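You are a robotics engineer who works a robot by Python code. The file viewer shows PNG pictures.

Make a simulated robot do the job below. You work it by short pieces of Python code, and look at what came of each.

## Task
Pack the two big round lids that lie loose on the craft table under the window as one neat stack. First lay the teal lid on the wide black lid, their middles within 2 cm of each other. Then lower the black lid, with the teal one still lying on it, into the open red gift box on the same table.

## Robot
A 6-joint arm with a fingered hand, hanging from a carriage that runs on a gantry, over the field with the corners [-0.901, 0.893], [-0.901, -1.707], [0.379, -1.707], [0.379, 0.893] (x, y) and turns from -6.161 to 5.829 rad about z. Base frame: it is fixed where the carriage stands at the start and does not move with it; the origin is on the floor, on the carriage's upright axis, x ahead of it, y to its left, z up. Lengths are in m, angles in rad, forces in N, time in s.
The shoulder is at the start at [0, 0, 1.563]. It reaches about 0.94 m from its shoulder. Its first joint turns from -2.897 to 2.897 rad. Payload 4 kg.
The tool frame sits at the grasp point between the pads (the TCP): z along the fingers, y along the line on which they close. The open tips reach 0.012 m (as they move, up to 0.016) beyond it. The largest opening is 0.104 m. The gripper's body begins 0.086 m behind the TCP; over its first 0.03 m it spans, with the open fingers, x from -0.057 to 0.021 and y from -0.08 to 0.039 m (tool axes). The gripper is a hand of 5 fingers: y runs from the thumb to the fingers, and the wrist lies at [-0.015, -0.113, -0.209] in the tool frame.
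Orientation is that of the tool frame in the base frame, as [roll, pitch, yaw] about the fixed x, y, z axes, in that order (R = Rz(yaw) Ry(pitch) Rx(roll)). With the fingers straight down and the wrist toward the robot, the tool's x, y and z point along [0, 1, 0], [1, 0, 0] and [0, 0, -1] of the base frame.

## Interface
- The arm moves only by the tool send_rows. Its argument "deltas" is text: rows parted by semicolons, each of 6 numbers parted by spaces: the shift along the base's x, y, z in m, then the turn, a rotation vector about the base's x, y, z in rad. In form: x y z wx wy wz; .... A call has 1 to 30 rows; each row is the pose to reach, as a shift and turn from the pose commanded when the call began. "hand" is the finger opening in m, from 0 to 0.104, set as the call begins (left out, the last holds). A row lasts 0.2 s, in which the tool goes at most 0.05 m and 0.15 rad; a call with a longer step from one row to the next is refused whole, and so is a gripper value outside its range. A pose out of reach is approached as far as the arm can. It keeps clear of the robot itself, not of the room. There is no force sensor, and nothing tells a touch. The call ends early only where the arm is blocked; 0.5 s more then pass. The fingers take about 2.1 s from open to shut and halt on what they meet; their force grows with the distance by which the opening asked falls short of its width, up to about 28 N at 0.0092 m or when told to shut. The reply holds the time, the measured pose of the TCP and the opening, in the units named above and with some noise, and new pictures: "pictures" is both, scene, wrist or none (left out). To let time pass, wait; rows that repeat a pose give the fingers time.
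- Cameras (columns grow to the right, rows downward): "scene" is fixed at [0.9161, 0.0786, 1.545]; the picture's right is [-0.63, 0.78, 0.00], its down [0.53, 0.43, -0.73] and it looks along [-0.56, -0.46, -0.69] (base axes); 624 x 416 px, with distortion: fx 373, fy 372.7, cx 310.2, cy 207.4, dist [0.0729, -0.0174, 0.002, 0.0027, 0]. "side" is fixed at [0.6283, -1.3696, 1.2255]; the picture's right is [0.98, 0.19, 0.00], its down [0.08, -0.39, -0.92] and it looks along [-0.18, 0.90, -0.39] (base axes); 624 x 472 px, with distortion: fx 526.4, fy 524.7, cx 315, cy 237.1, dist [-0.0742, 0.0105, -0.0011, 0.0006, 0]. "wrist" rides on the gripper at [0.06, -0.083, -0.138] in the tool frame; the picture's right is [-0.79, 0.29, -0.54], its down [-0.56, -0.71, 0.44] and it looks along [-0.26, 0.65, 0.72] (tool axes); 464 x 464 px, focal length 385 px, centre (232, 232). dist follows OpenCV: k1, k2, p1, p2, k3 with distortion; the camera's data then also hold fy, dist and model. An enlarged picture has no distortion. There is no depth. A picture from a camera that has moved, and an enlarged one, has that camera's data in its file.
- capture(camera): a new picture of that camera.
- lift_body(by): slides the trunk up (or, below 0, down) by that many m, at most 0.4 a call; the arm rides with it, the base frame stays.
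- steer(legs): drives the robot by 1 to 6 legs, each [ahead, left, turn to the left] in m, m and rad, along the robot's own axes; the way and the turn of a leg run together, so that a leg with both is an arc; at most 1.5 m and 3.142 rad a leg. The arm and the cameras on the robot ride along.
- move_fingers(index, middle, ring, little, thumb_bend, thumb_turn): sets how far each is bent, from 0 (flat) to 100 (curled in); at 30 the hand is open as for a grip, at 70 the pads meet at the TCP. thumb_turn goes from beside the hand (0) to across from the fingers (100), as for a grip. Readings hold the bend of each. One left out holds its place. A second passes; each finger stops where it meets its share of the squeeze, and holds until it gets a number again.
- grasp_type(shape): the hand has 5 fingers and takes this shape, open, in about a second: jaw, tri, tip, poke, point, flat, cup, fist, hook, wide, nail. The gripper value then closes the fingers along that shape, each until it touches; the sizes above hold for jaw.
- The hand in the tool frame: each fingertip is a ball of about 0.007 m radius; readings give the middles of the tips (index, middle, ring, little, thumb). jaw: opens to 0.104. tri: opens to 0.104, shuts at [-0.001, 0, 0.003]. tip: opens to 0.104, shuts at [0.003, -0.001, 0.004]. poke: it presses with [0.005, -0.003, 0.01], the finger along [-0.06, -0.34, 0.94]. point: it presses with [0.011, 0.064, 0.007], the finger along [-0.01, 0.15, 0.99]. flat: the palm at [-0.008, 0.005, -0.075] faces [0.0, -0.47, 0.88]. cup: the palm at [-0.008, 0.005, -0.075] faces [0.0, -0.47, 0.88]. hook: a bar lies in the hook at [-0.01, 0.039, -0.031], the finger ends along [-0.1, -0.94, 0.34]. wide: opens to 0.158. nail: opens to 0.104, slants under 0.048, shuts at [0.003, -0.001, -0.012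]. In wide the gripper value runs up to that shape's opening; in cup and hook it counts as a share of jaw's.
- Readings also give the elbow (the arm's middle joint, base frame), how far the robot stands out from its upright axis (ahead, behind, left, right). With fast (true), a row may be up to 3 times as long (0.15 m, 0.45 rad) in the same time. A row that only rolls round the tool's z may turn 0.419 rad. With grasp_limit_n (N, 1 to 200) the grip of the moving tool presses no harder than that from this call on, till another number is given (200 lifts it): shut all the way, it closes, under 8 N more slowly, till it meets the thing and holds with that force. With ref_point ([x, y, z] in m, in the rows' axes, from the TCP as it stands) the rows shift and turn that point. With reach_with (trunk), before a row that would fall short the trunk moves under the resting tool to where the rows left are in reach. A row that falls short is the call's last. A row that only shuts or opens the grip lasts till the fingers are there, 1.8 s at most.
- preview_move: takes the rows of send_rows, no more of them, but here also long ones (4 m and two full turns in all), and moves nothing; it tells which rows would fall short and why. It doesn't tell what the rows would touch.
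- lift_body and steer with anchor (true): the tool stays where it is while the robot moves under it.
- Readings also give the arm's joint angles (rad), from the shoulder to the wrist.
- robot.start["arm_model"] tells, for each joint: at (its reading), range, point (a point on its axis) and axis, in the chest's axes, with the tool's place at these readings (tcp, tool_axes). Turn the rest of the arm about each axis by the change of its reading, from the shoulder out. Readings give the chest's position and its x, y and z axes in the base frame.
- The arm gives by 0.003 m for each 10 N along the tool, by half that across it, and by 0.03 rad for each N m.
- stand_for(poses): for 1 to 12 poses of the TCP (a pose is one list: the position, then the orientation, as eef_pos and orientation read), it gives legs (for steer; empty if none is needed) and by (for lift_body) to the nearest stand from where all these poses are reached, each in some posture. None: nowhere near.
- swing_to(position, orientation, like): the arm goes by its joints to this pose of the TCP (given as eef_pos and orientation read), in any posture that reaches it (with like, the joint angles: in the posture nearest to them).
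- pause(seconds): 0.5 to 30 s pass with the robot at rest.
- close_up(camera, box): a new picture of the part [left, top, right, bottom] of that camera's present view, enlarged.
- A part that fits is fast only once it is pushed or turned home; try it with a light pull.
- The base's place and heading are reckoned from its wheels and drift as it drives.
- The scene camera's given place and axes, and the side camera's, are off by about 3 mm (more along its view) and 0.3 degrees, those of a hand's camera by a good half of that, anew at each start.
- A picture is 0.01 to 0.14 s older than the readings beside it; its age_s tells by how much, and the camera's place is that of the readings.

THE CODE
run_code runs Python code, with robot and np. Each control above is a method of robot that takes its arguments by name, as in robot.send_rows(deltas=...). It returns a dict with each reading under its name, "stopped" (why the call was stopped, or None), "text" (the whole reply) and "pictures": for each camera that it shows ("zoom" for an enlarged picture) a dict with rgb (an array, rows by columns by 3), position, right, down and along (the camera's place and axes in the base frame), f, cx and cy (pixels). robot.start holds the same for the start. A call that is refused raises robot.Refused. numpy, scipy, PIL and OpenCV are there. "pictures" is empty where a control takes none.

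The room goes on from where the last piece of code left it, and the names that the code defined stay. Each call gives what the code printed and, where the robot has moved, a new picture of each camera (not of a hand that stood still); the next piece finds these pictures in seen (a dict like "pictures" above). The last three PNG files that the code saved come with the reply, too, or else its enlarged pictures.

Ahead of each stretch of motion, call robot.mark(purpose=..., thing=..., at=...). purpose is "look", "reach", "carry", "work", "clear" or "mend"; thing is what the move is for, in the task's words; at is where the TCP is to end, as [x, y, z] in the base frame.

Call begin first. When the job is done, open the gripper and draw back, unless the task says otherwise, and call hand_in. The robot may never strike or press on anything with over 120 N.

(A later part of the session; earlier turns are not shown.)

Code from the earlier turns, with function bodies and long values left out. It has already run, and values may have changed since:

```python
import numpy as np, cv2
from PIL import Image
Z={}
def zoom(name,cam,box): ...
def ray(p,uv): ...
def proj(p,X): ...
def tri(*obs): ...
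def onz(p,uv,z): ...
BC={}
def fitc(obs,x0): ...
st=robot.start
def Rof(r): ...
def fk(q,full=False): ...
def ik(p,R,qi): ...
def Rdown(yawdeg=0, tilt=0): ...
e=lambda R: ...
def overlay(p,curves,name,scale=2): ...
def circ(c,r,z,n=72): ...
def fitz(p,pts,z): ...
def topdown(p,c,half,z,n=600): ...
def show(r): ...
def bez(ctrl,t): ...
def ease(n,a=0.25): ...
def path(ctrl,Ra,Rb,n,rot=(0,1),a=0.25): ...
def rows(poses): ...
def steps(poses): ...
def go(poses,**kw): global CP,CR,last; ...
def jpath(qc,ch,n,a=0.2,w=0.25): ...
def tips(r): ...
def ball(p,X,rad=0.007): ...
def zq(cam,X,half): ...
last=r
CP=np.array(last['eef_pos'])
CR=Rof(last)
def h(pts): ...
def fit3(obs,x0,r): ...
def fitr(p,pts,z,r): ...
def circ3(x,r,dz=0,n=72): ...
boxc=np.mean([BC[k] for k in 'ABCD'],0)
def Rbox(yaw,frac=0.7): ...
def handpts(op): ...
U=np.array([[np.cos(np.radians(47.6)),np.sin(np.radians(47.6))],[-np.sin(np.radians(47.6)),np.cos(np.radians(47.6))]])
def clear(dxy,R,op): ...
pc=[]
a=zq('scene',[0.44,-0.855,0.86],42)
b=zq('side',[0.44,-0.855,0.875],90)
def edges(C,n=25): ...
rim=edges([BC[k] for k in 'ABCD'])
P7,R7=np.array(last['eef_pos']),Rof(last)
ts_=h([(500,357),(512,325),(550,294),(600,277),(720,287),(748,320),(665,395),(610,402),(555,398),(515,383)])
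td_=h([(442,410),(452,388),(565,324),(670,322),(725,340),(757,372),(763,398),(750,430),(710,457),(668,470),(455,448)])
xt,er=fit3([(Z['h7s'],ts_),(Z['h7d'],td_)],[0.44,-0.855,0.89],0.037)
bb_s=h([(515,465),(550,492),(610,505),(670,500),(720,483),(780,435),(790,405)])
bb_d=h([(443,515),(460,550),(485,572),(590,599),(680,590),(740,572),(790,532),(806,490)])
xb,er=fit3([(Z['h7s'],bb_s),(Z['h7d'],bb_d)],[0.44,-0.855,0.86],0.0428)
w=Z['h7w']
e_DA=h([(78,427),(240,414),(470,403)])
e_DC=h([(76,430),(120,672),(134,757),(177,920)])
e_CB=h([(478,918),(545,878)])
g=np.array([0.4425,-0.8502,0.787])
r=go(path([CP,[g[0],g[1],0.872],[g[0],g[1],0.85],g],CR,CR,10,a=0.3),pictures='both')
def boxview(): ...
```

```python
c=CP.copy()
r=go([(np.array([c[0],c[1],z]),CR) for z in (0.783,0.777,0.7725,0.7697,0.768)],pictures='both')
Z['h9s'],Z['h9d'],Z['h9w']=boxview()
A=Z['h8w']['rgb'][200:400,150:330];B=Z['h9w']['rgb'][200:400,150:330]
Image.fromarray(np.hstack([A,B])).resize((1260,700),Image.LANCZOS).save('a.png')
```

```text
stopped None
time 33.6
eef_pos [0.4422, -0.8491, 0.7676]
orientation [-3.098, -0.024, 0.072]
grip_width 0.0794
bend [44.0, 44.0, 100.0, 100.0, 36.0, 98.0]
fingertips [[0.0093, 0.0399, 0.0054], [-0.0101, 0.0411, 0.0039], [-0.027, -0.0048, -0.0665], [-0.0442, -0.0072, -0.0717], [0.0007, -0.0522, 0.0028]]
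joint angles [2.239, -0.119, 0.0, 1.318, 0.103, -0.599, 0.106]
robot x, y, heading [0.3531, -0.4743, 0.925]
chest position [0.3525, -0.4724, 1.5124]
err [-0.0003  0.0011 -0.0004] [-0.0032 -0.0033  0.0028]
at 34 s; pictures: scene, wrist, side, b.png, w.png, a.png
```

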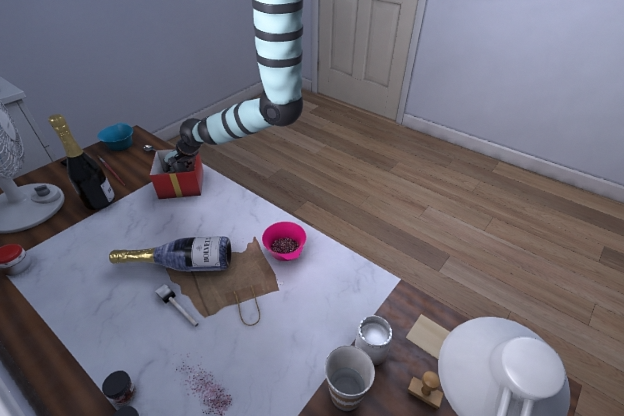

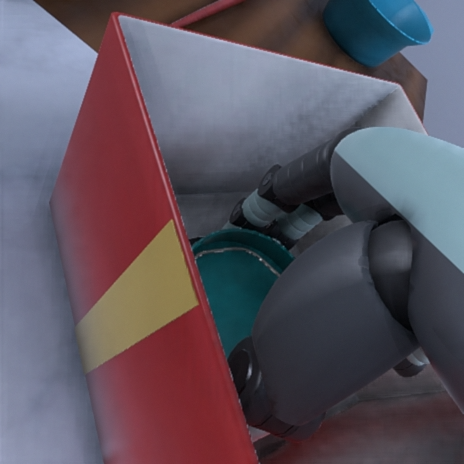

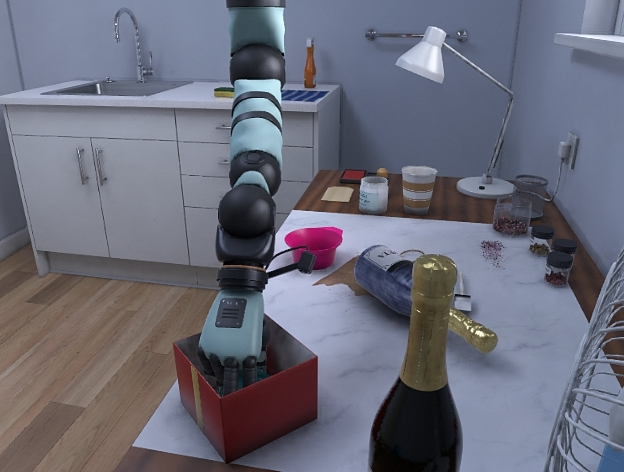

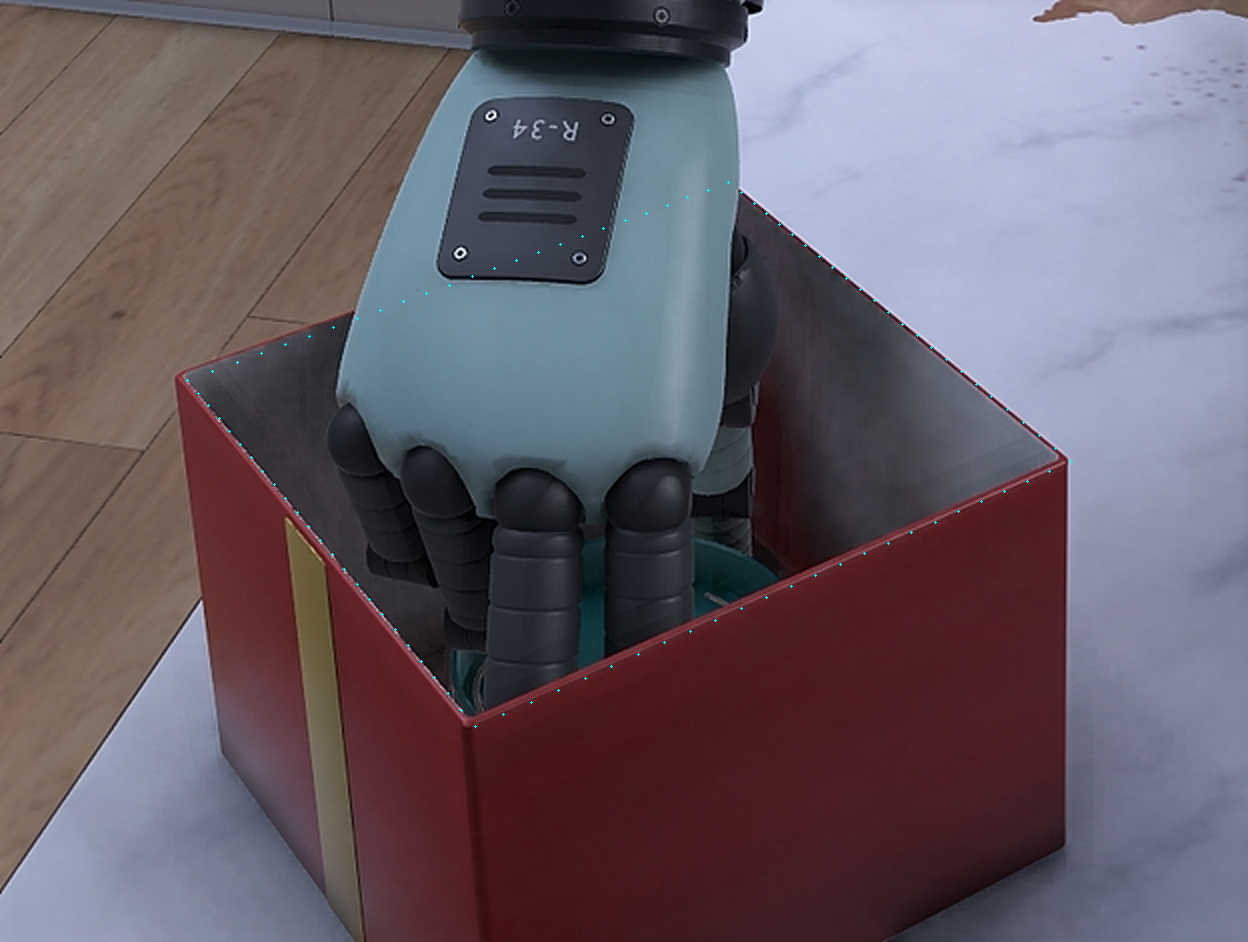

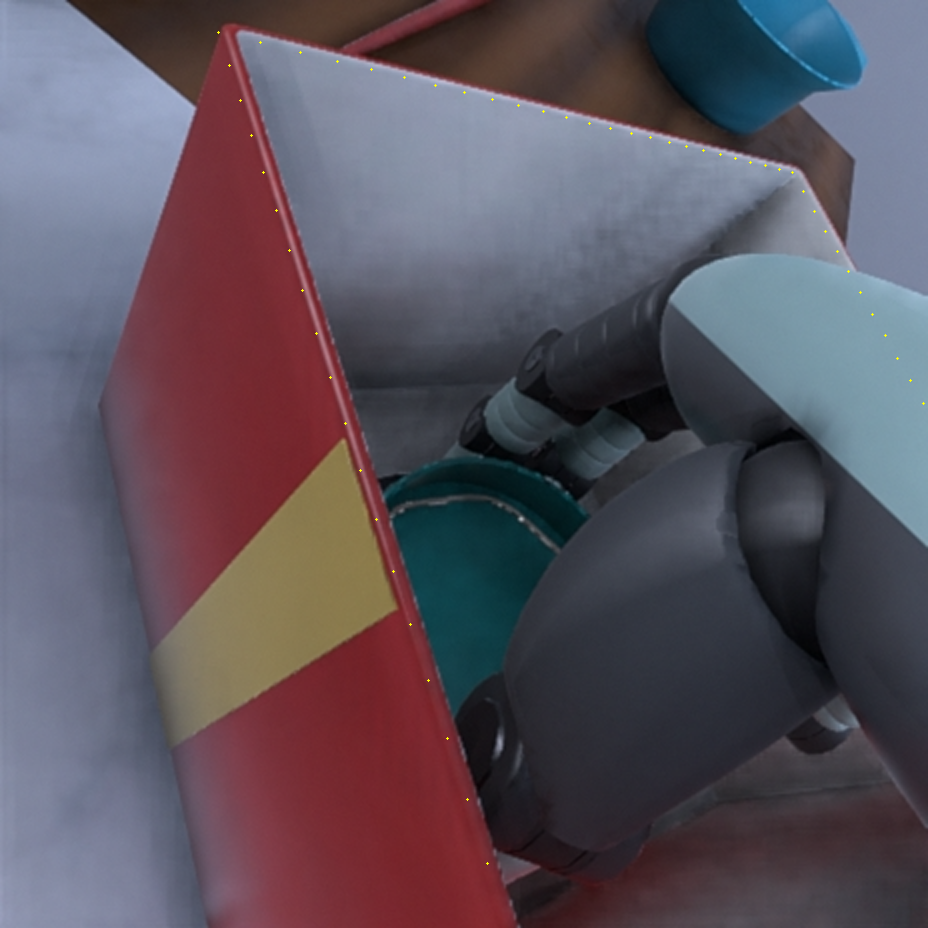

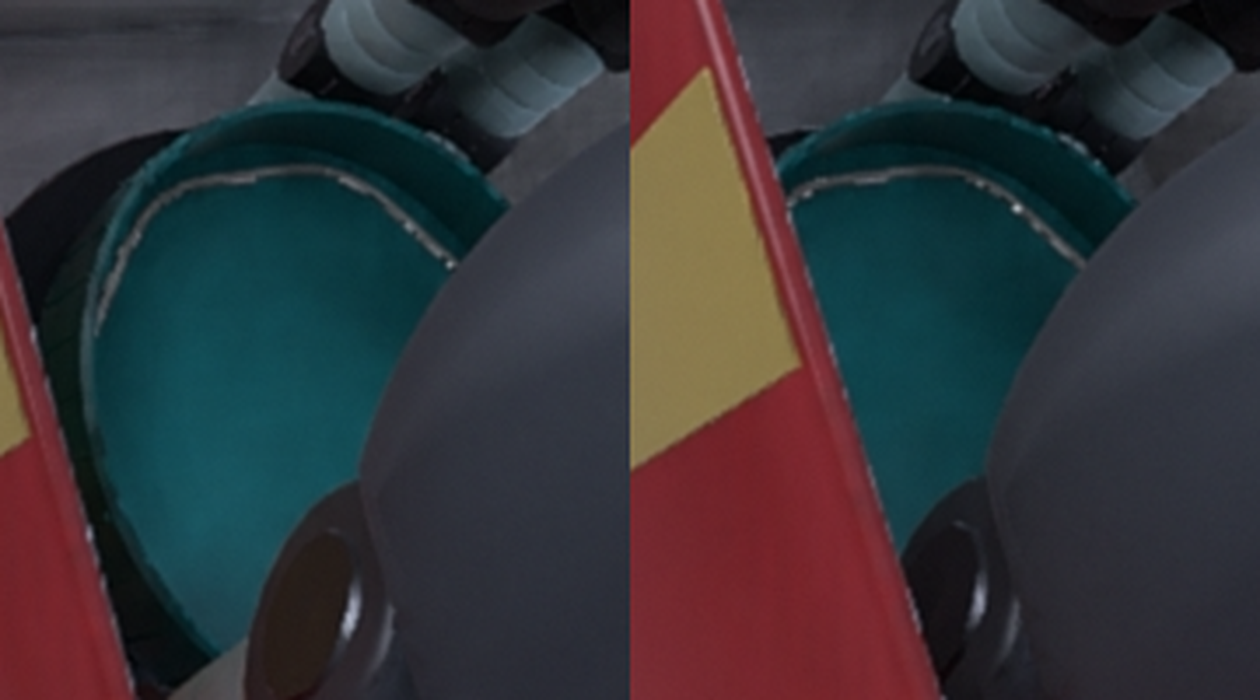

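```python
robot.mark(purpose='clear',thing='black lid with the teal lid on it',at=[0.4425,-0.850,0.90])
r=go([(CP,CR)],hand=0.100,pictures='both')
Z['h10s'],Z['h10d'],Z['h10w']=boxview()
A=Z['h9w']['rgb'][180:400,150:330];B=Z['h10w']['rgb'][180:400,150:330]
Image.fromarray(np.hstack([A,B])).resize((1260,770),Image.LANCZOS).save('a.png')
```

```text
stopped None
time 36.0
eef_pos [0.4427, -0.8486, 0.7677]
orientation [-3.104, -0.024, 0.071]
grip_width 0.0973
bend [31.0, 32.0, 95.0, 96.0, 13.0, 97.0]
fingertips [[0.0111, 0.0565, 0.0037], [-0.01, 0.0575, 0.0041], [-0.0263, -0.0066, -0.0559], [-0.0414, -0.0094, -0.0622], [0.0011, -0.0581, 0.0018]]
joint angles [2.239, -0.12, 0.0, 1.316, 0.103, -0.592, 0.106]
robot x, y, heading [0.3531, -0.4743, 0.925]
chest position [0.3526, -0.4725, 1.5124]
err [ 0.0002  0.0016 -0.0003] [-0.0092 -0.0037  0.0016]
at 36 s; pictures: scene, wrist, side, b.png, w.png, a.png
```

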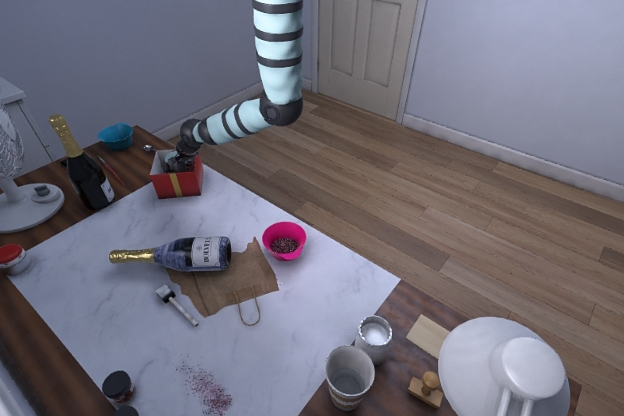

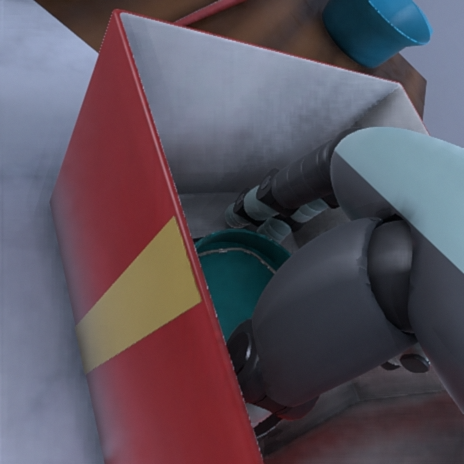

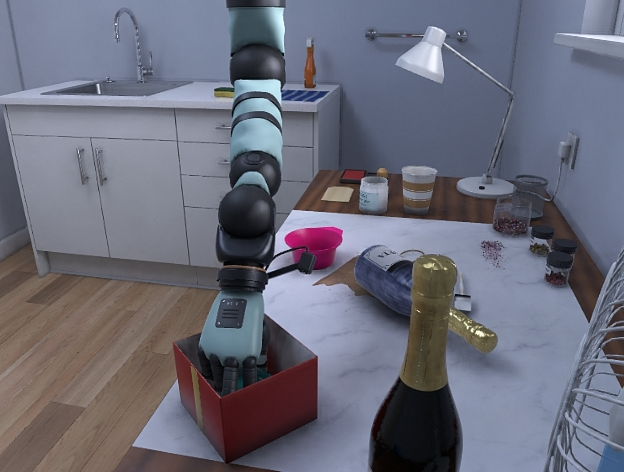

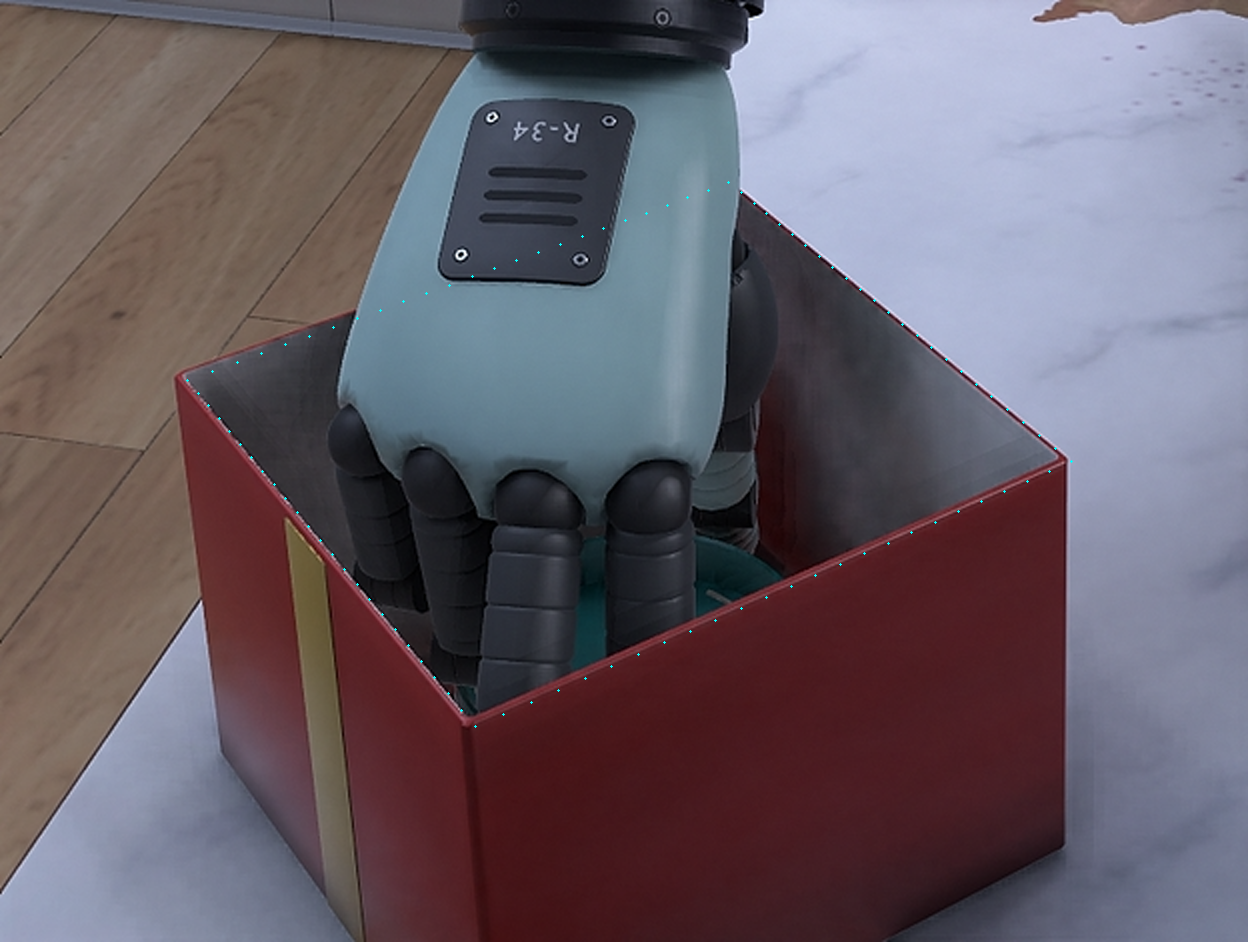

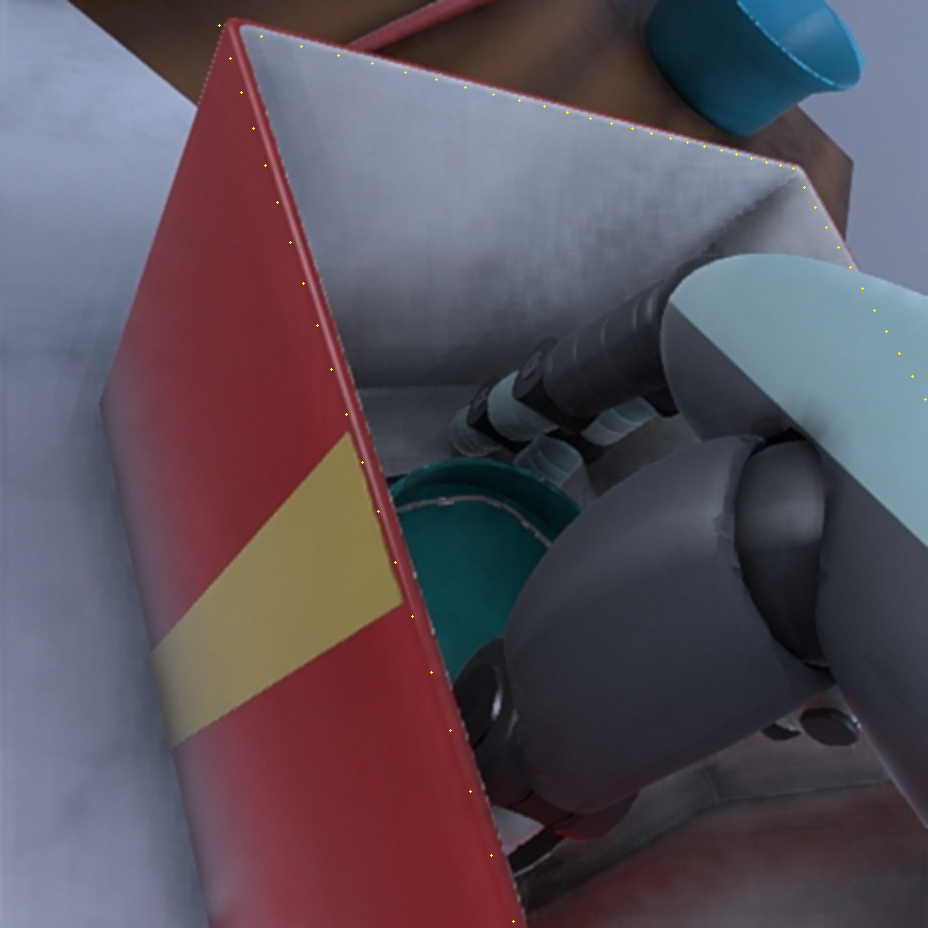

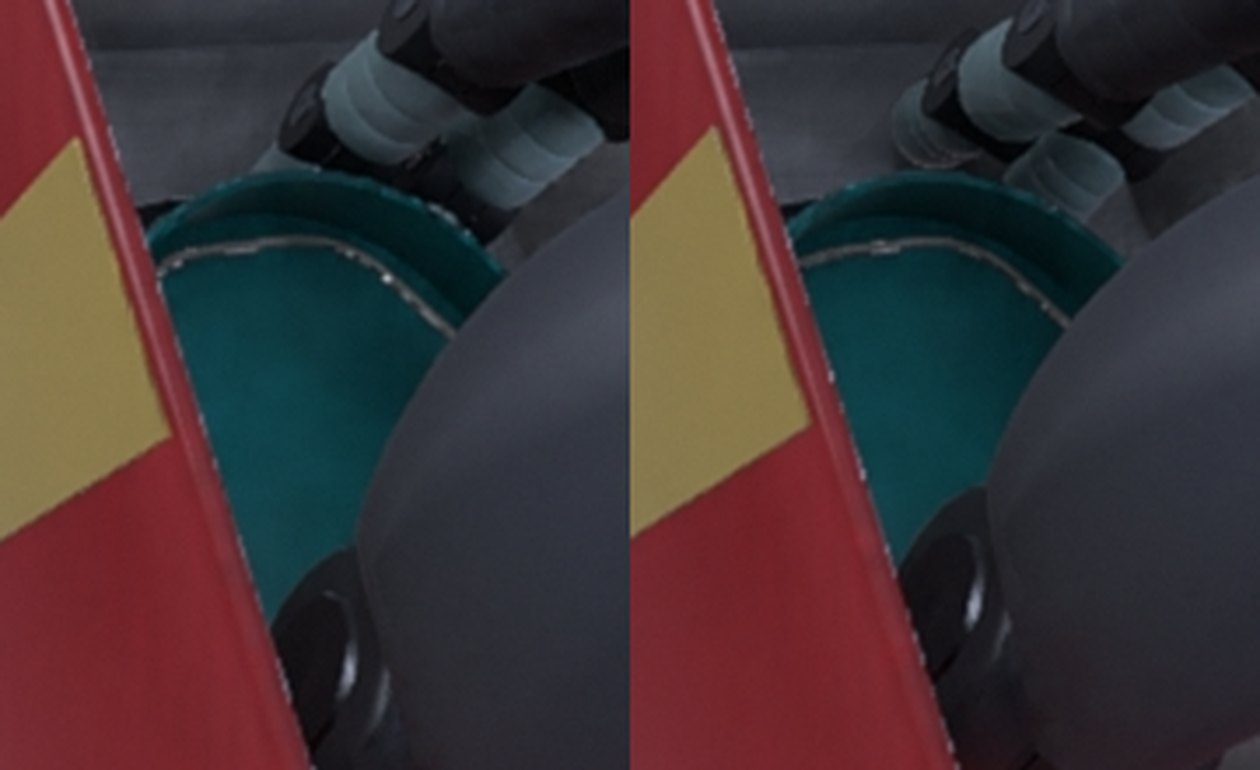

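```python
c=CP.copy()
r=go([(c+[-0.0007*k,-0.0012*k,z],CR) for k,z in ((0.5,0.003),(1,0.008),(1,0.016),(1,0.025),(1,0.031))],pictures='both')
Z['h11s'],Z['h11d'],Z['h11w']=boxview()
```

```text
stopped None
time 38.1
eef_pos [0.4429, -0.8511, 0.7981]
orientation [-3.098, -0.024, 0.07]
grip_width 0.0981
bend [31.0, 32.0, 95.0, 96.0, 12.0, 97.0]
fingertips [[0.0111, 0.0565, 0.0037], [-0.01, 0.0575, 0.0041], [-0.0263, -0.0066, -0.0559], [-0.0414, -0.0094, -0.0622], [0.0011, -0.0581, 0.0018]]
joint angles [2.239, -0.15, 0.0, 1.449, 0.11, -0.698, 0.094]
robot x, y, heading [0.3531, -0.4743, 0.925]
chest position [0.3525, -0.4724, 1.5124]
err [ 0.0011  0.0003 -0.0009] [-0.0032 -0.0033  0.0008]
at 38 s; pictures: scene, wrist, side, a.png, b.png, w.png
```

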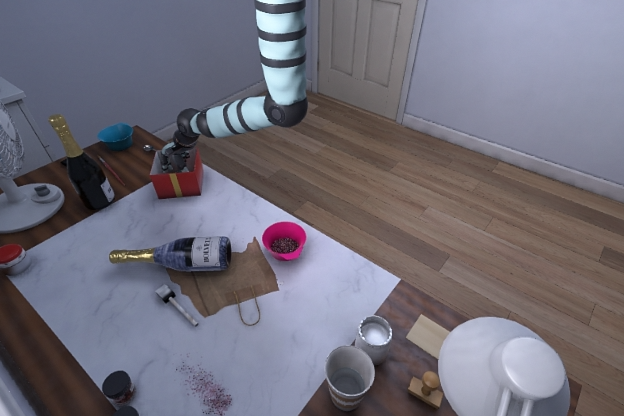

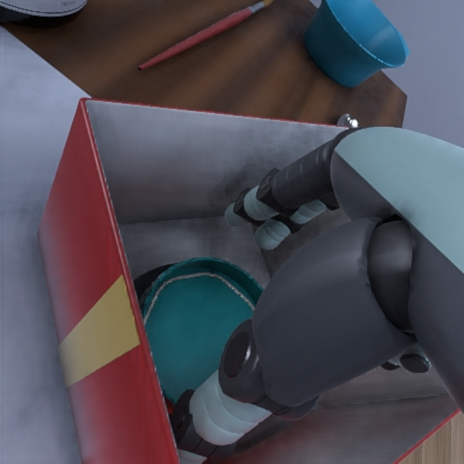

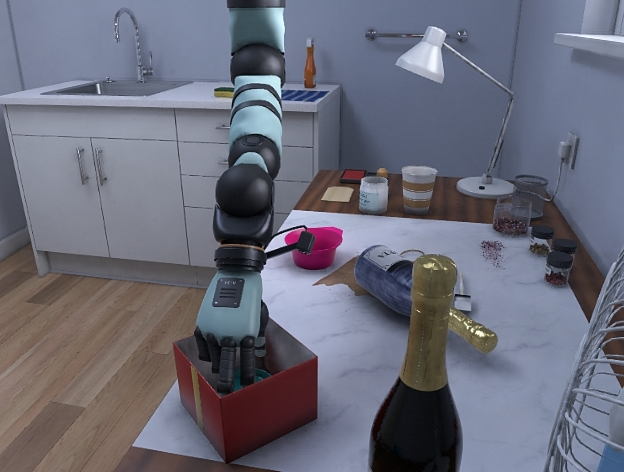

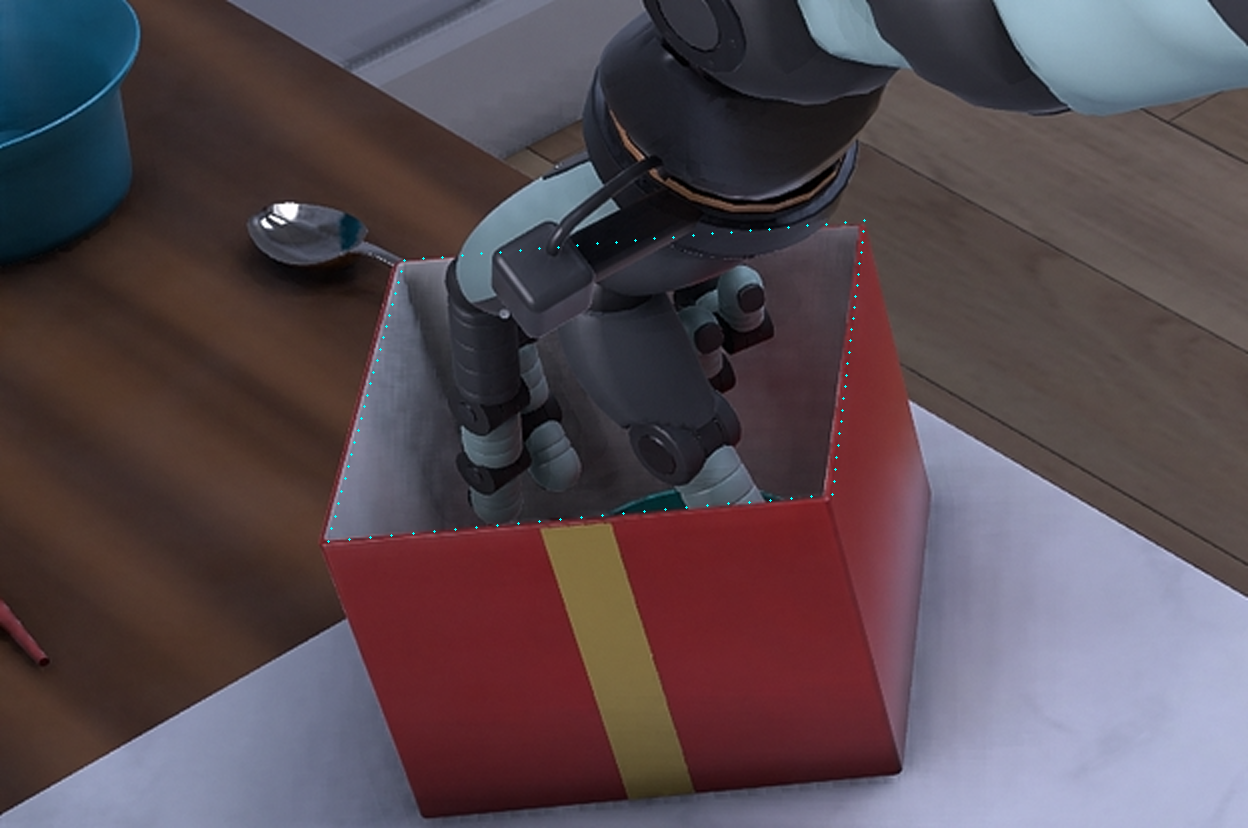

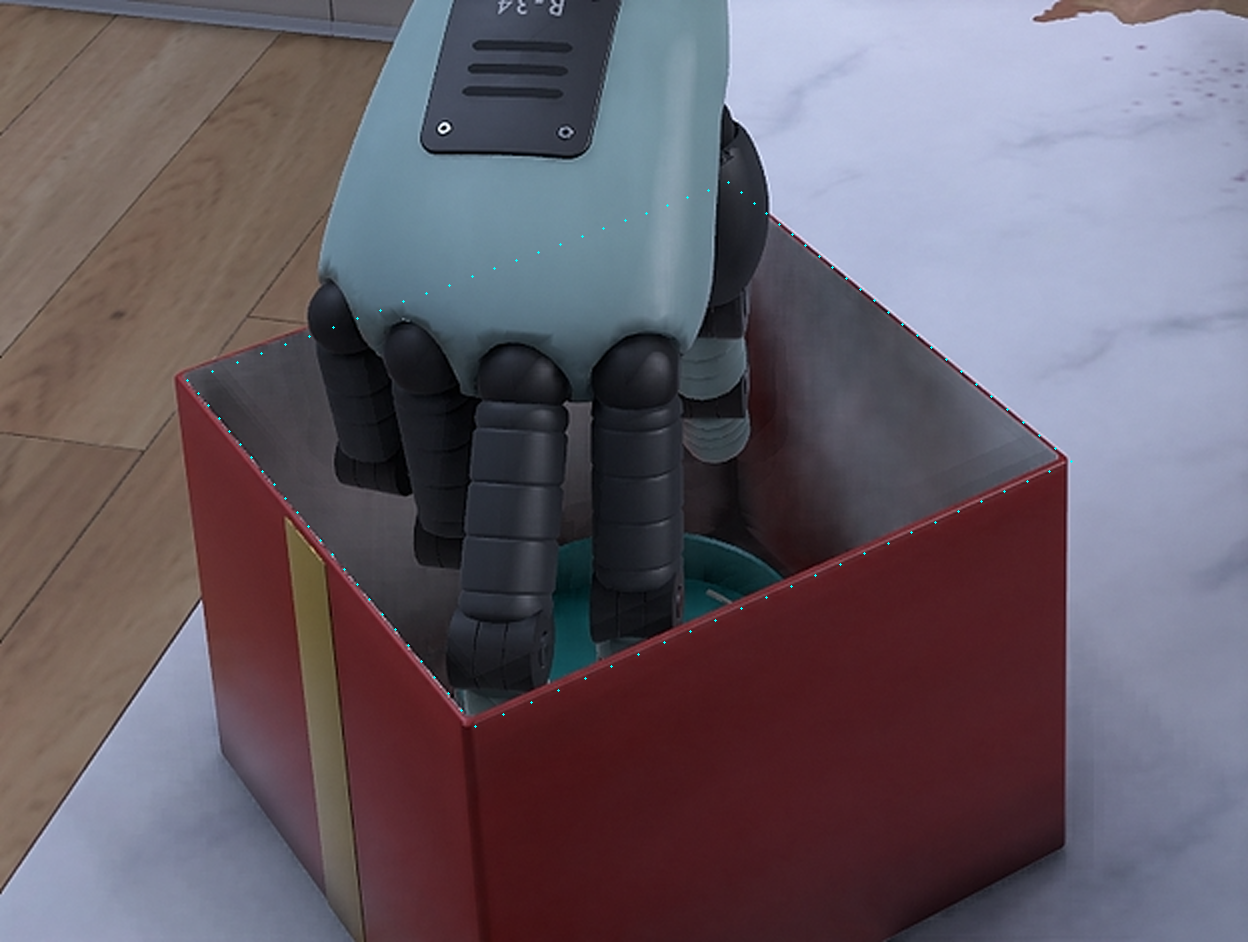

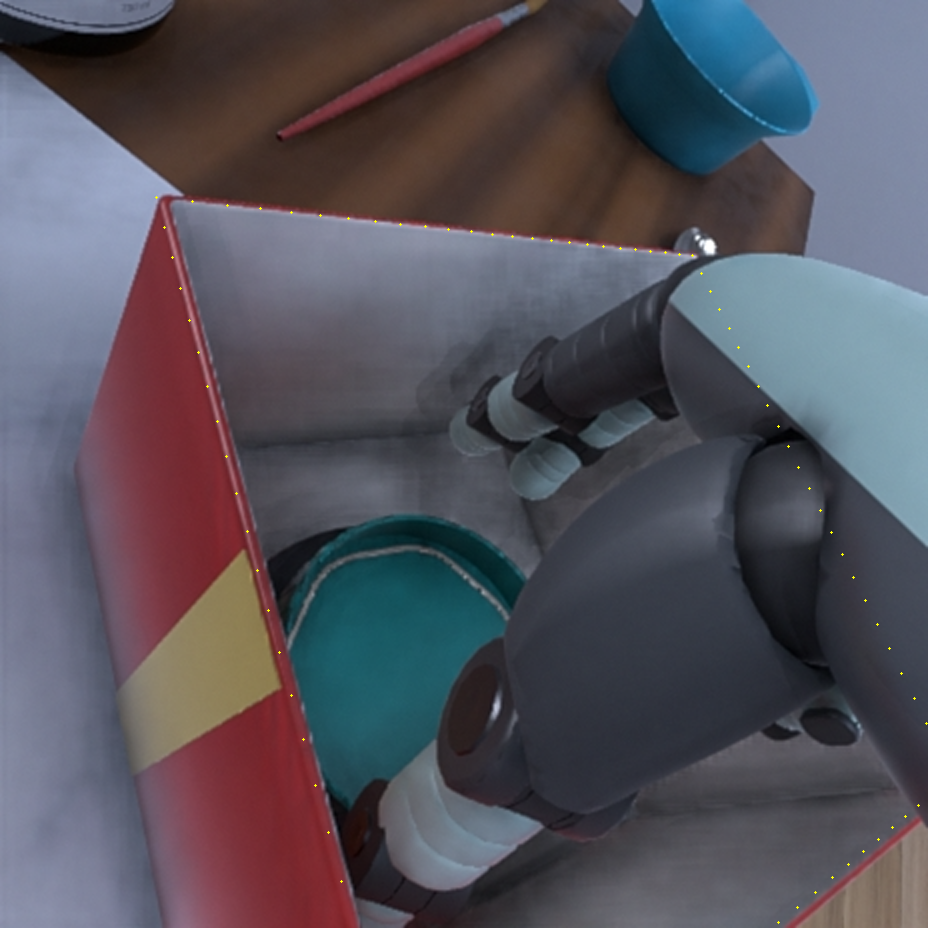

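```python
c=CP.copy();end=np.array([0.415,-0.835,0.955])
robot.mark(purpose='clear',thing='red gift box',at=[float(v) for v in end])
pp=[(c+[0,0,z],CR) for z in (0.006,0.018,0.036,0.056,0.076)]
pp+=[(np.array(p),CR) for p in ([0.440,-0.850,0.896],[0.434,-0.847,0.916],[0.426,-0.842,0.934],[0.419,-0.837,0.948],end)]
pv=robot.preview_move(deltas=rows(pp))['text'];print(pv)
if 'every row is in reach' in pv:
    r=go(pp,pictures='both')
    Z['h12s'],Z['h12d'],Z['h12w']=boxview()
    u,v=proj(Z['h12w'],[0.439,-0.846,0.77])[0];print(u,v)
    u=np.clip(u,90,374);v=np.clip(v,90,374)
    p=robot.close_up(camera='wrist',box=[int(u-90),int(v-90),int(u+90),int(v+90)])['pictures']['zoom'];Z['fw']=p
    overlay(p,[],'a.png')
```

```text
every row is in reach
fingertips at the last pose, as now bent (base frame): [[0.429, -0.889, 0.948], [0.408, -0.892, 0.948], [0.387, -0.832, 1.01], [0.371, -0.83, 1.016], [0.411, -0.776, 0.955]]
stopped None
time 40.5
eef_pos [0.4133, -0.8338, 0.9545]
orientation [-3.098, -0.024, 0.071]
grip_width 0.0981
bend [31.0, 32.0, 95.0, 96.0, 12.0, 97.0]
fingertips [[0.0111, 0.0565, 0.0037], [-0.01, 0.0575, 0.0041], [-0.0263, -0.0066, -0.0559], [-0.0414, -0.0094, -0.0622], [0.0011, -0.0581, 0.0018]]
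joint angles [2.344, -0.271, 0.0, 2.044, 0.065, -1.171, 0.019]
robot x, y, heading [0.3531, -0.4743, 0.925]
chest position [0.3525, -0.4723, 1.5124]
err [-0.0017  0.0012 -0.0005] [-0.0032 -0.0033  0.0018]
90.84761958690413 342.34896593921343
at 40 s; pictures: scene, wrist, side, b.png, w.png, a.png
```

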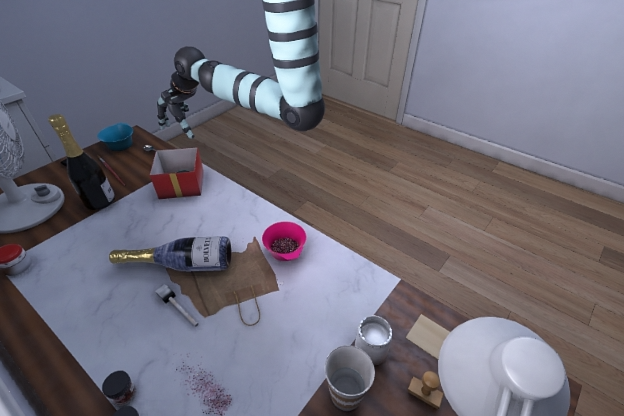

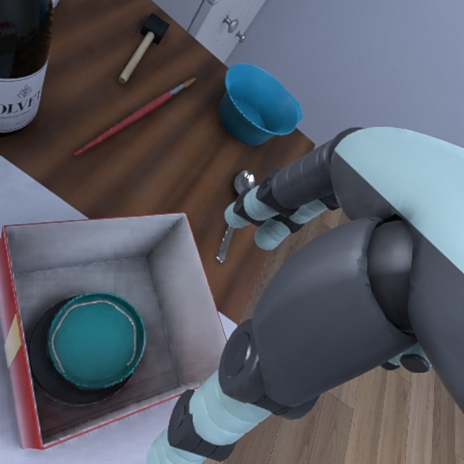

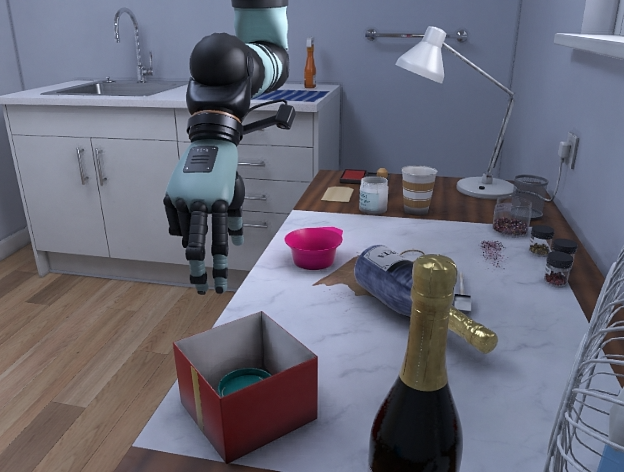

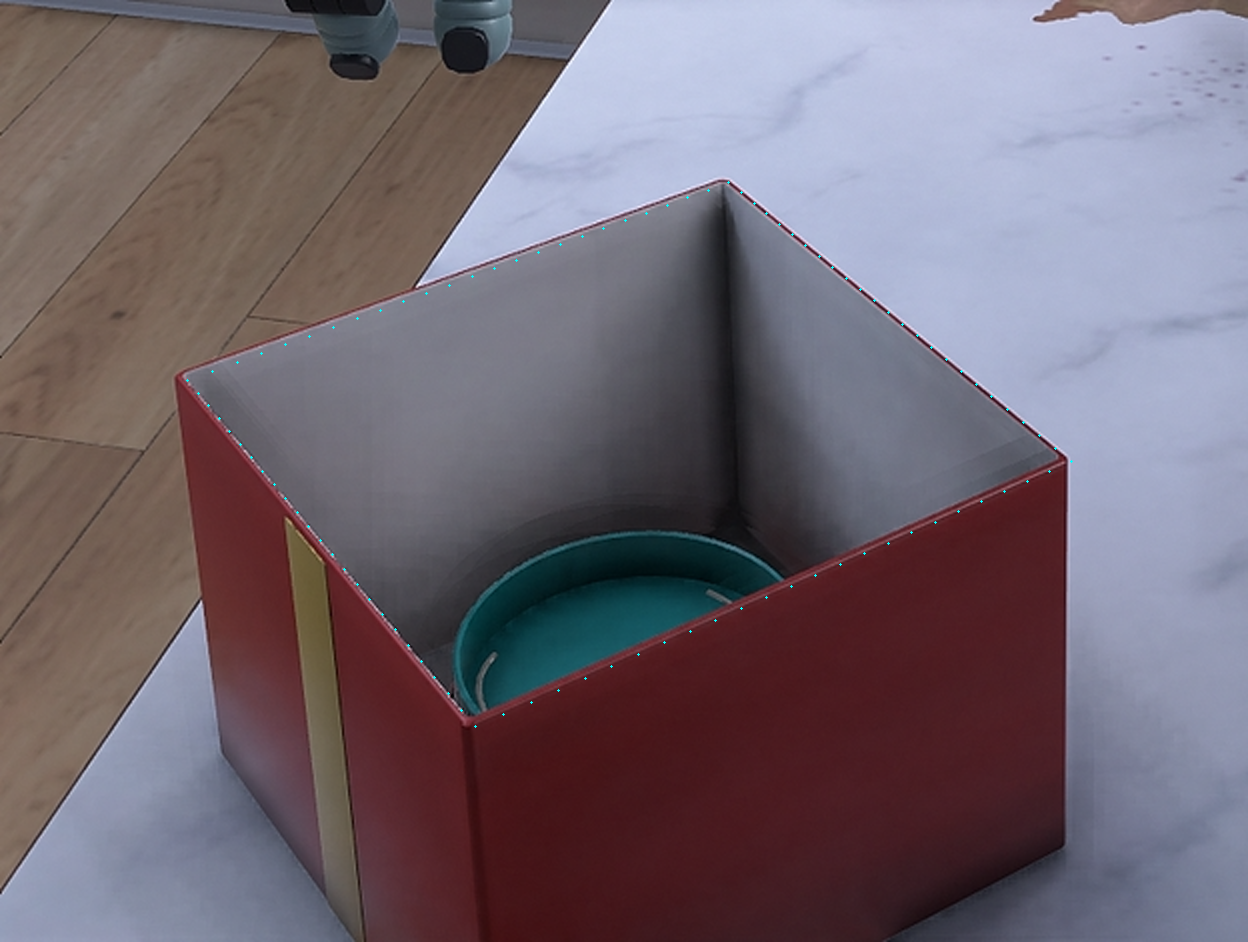

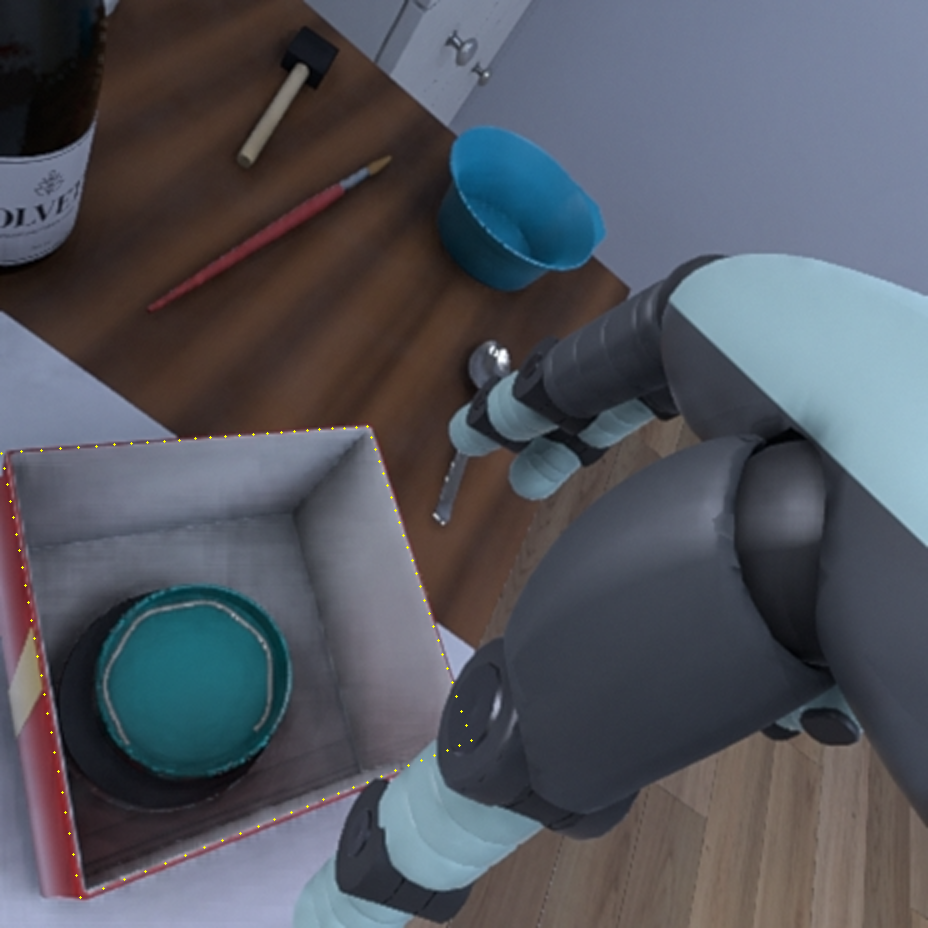

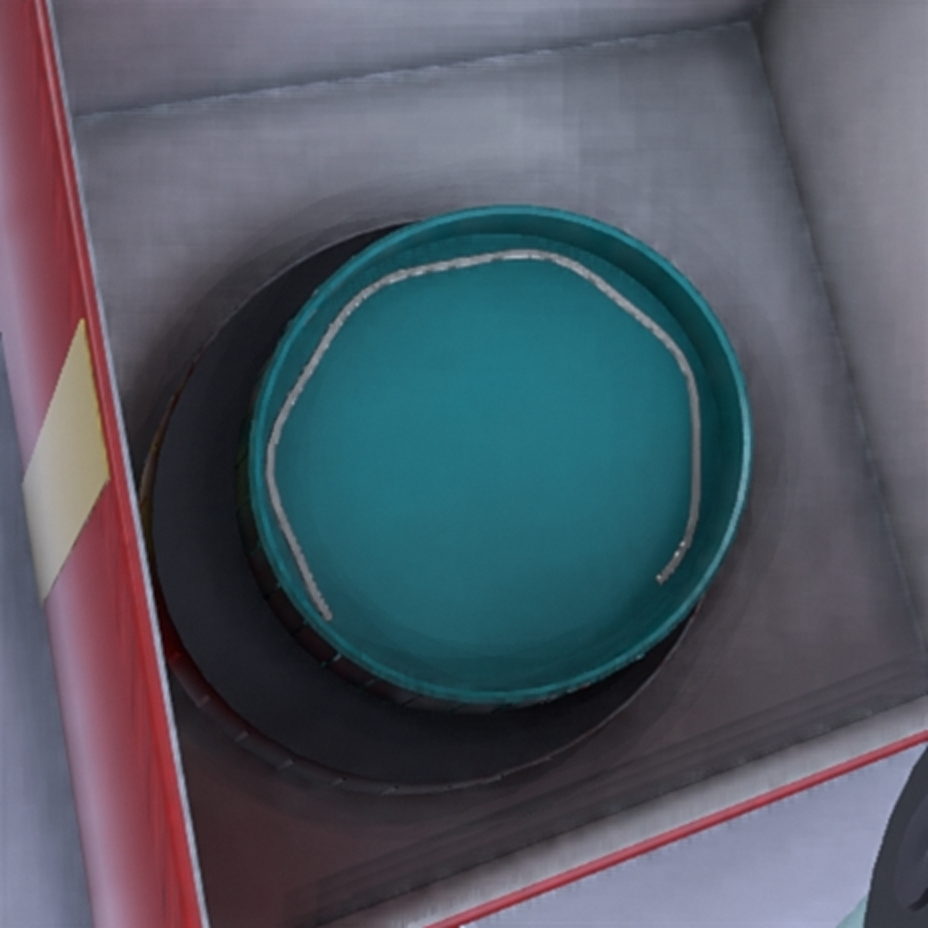

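```python
p=Z['fw']
tp=h([(510,205),(620,232),(710,310),(751,430),(728,545),(640,655),(490,702),(380,680),(285,590),(250,470),(275,350),(370,250)])
bp=h([(400,224),(300,265),(215,345),(165,440),(154,530),(185,640),(260,735),(400,785),(520,768),(620,712),(690,622)])
t_=fitz(p,tp,0.782);b_=fitz(p,bp,0.767);print(t_,b_,'middles apart',np.linalg.norm(t_[:2]-b_[:2]))
ims=[]
for cam in ('scene','side'):
    n=robot.capture(camera=cam)['pictures'][cam]['rgb'].astype(int);o=st['pictures'][cam]['rgb'].astype(int)
    ims.append(np.clip(np.abs(n-o)*4,0,255).astype(np.uint8))
Image.fromarray(np.vstack(ims)).save('diff.png')
```

```text
[ 0.4362 -0.8493  0.0372] [ 0.438  -0.8439  0.0429] middles apart 0.005697148111509592
at 40 s; pictures: diff.png
```

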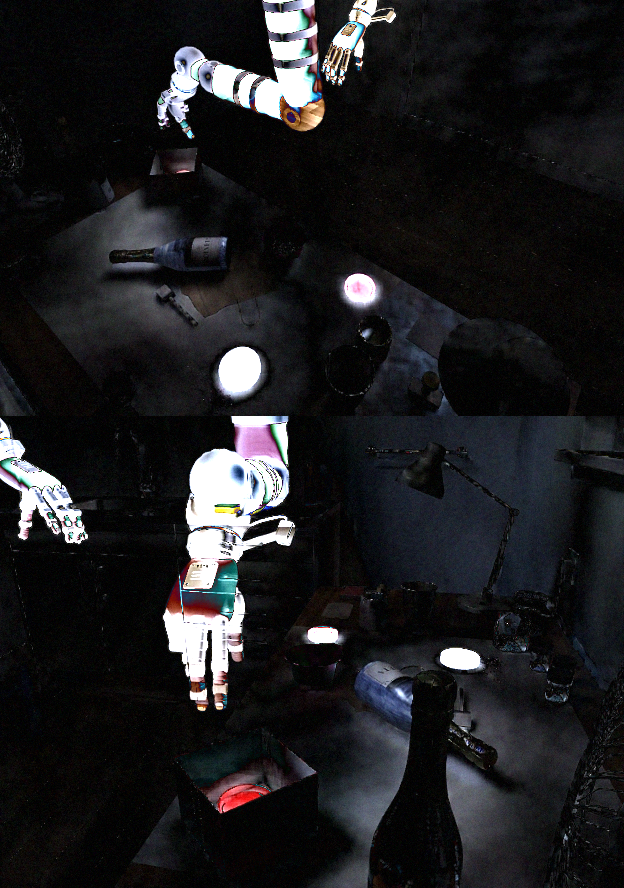

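Request:
hand_in()

```text
Handed in.
```

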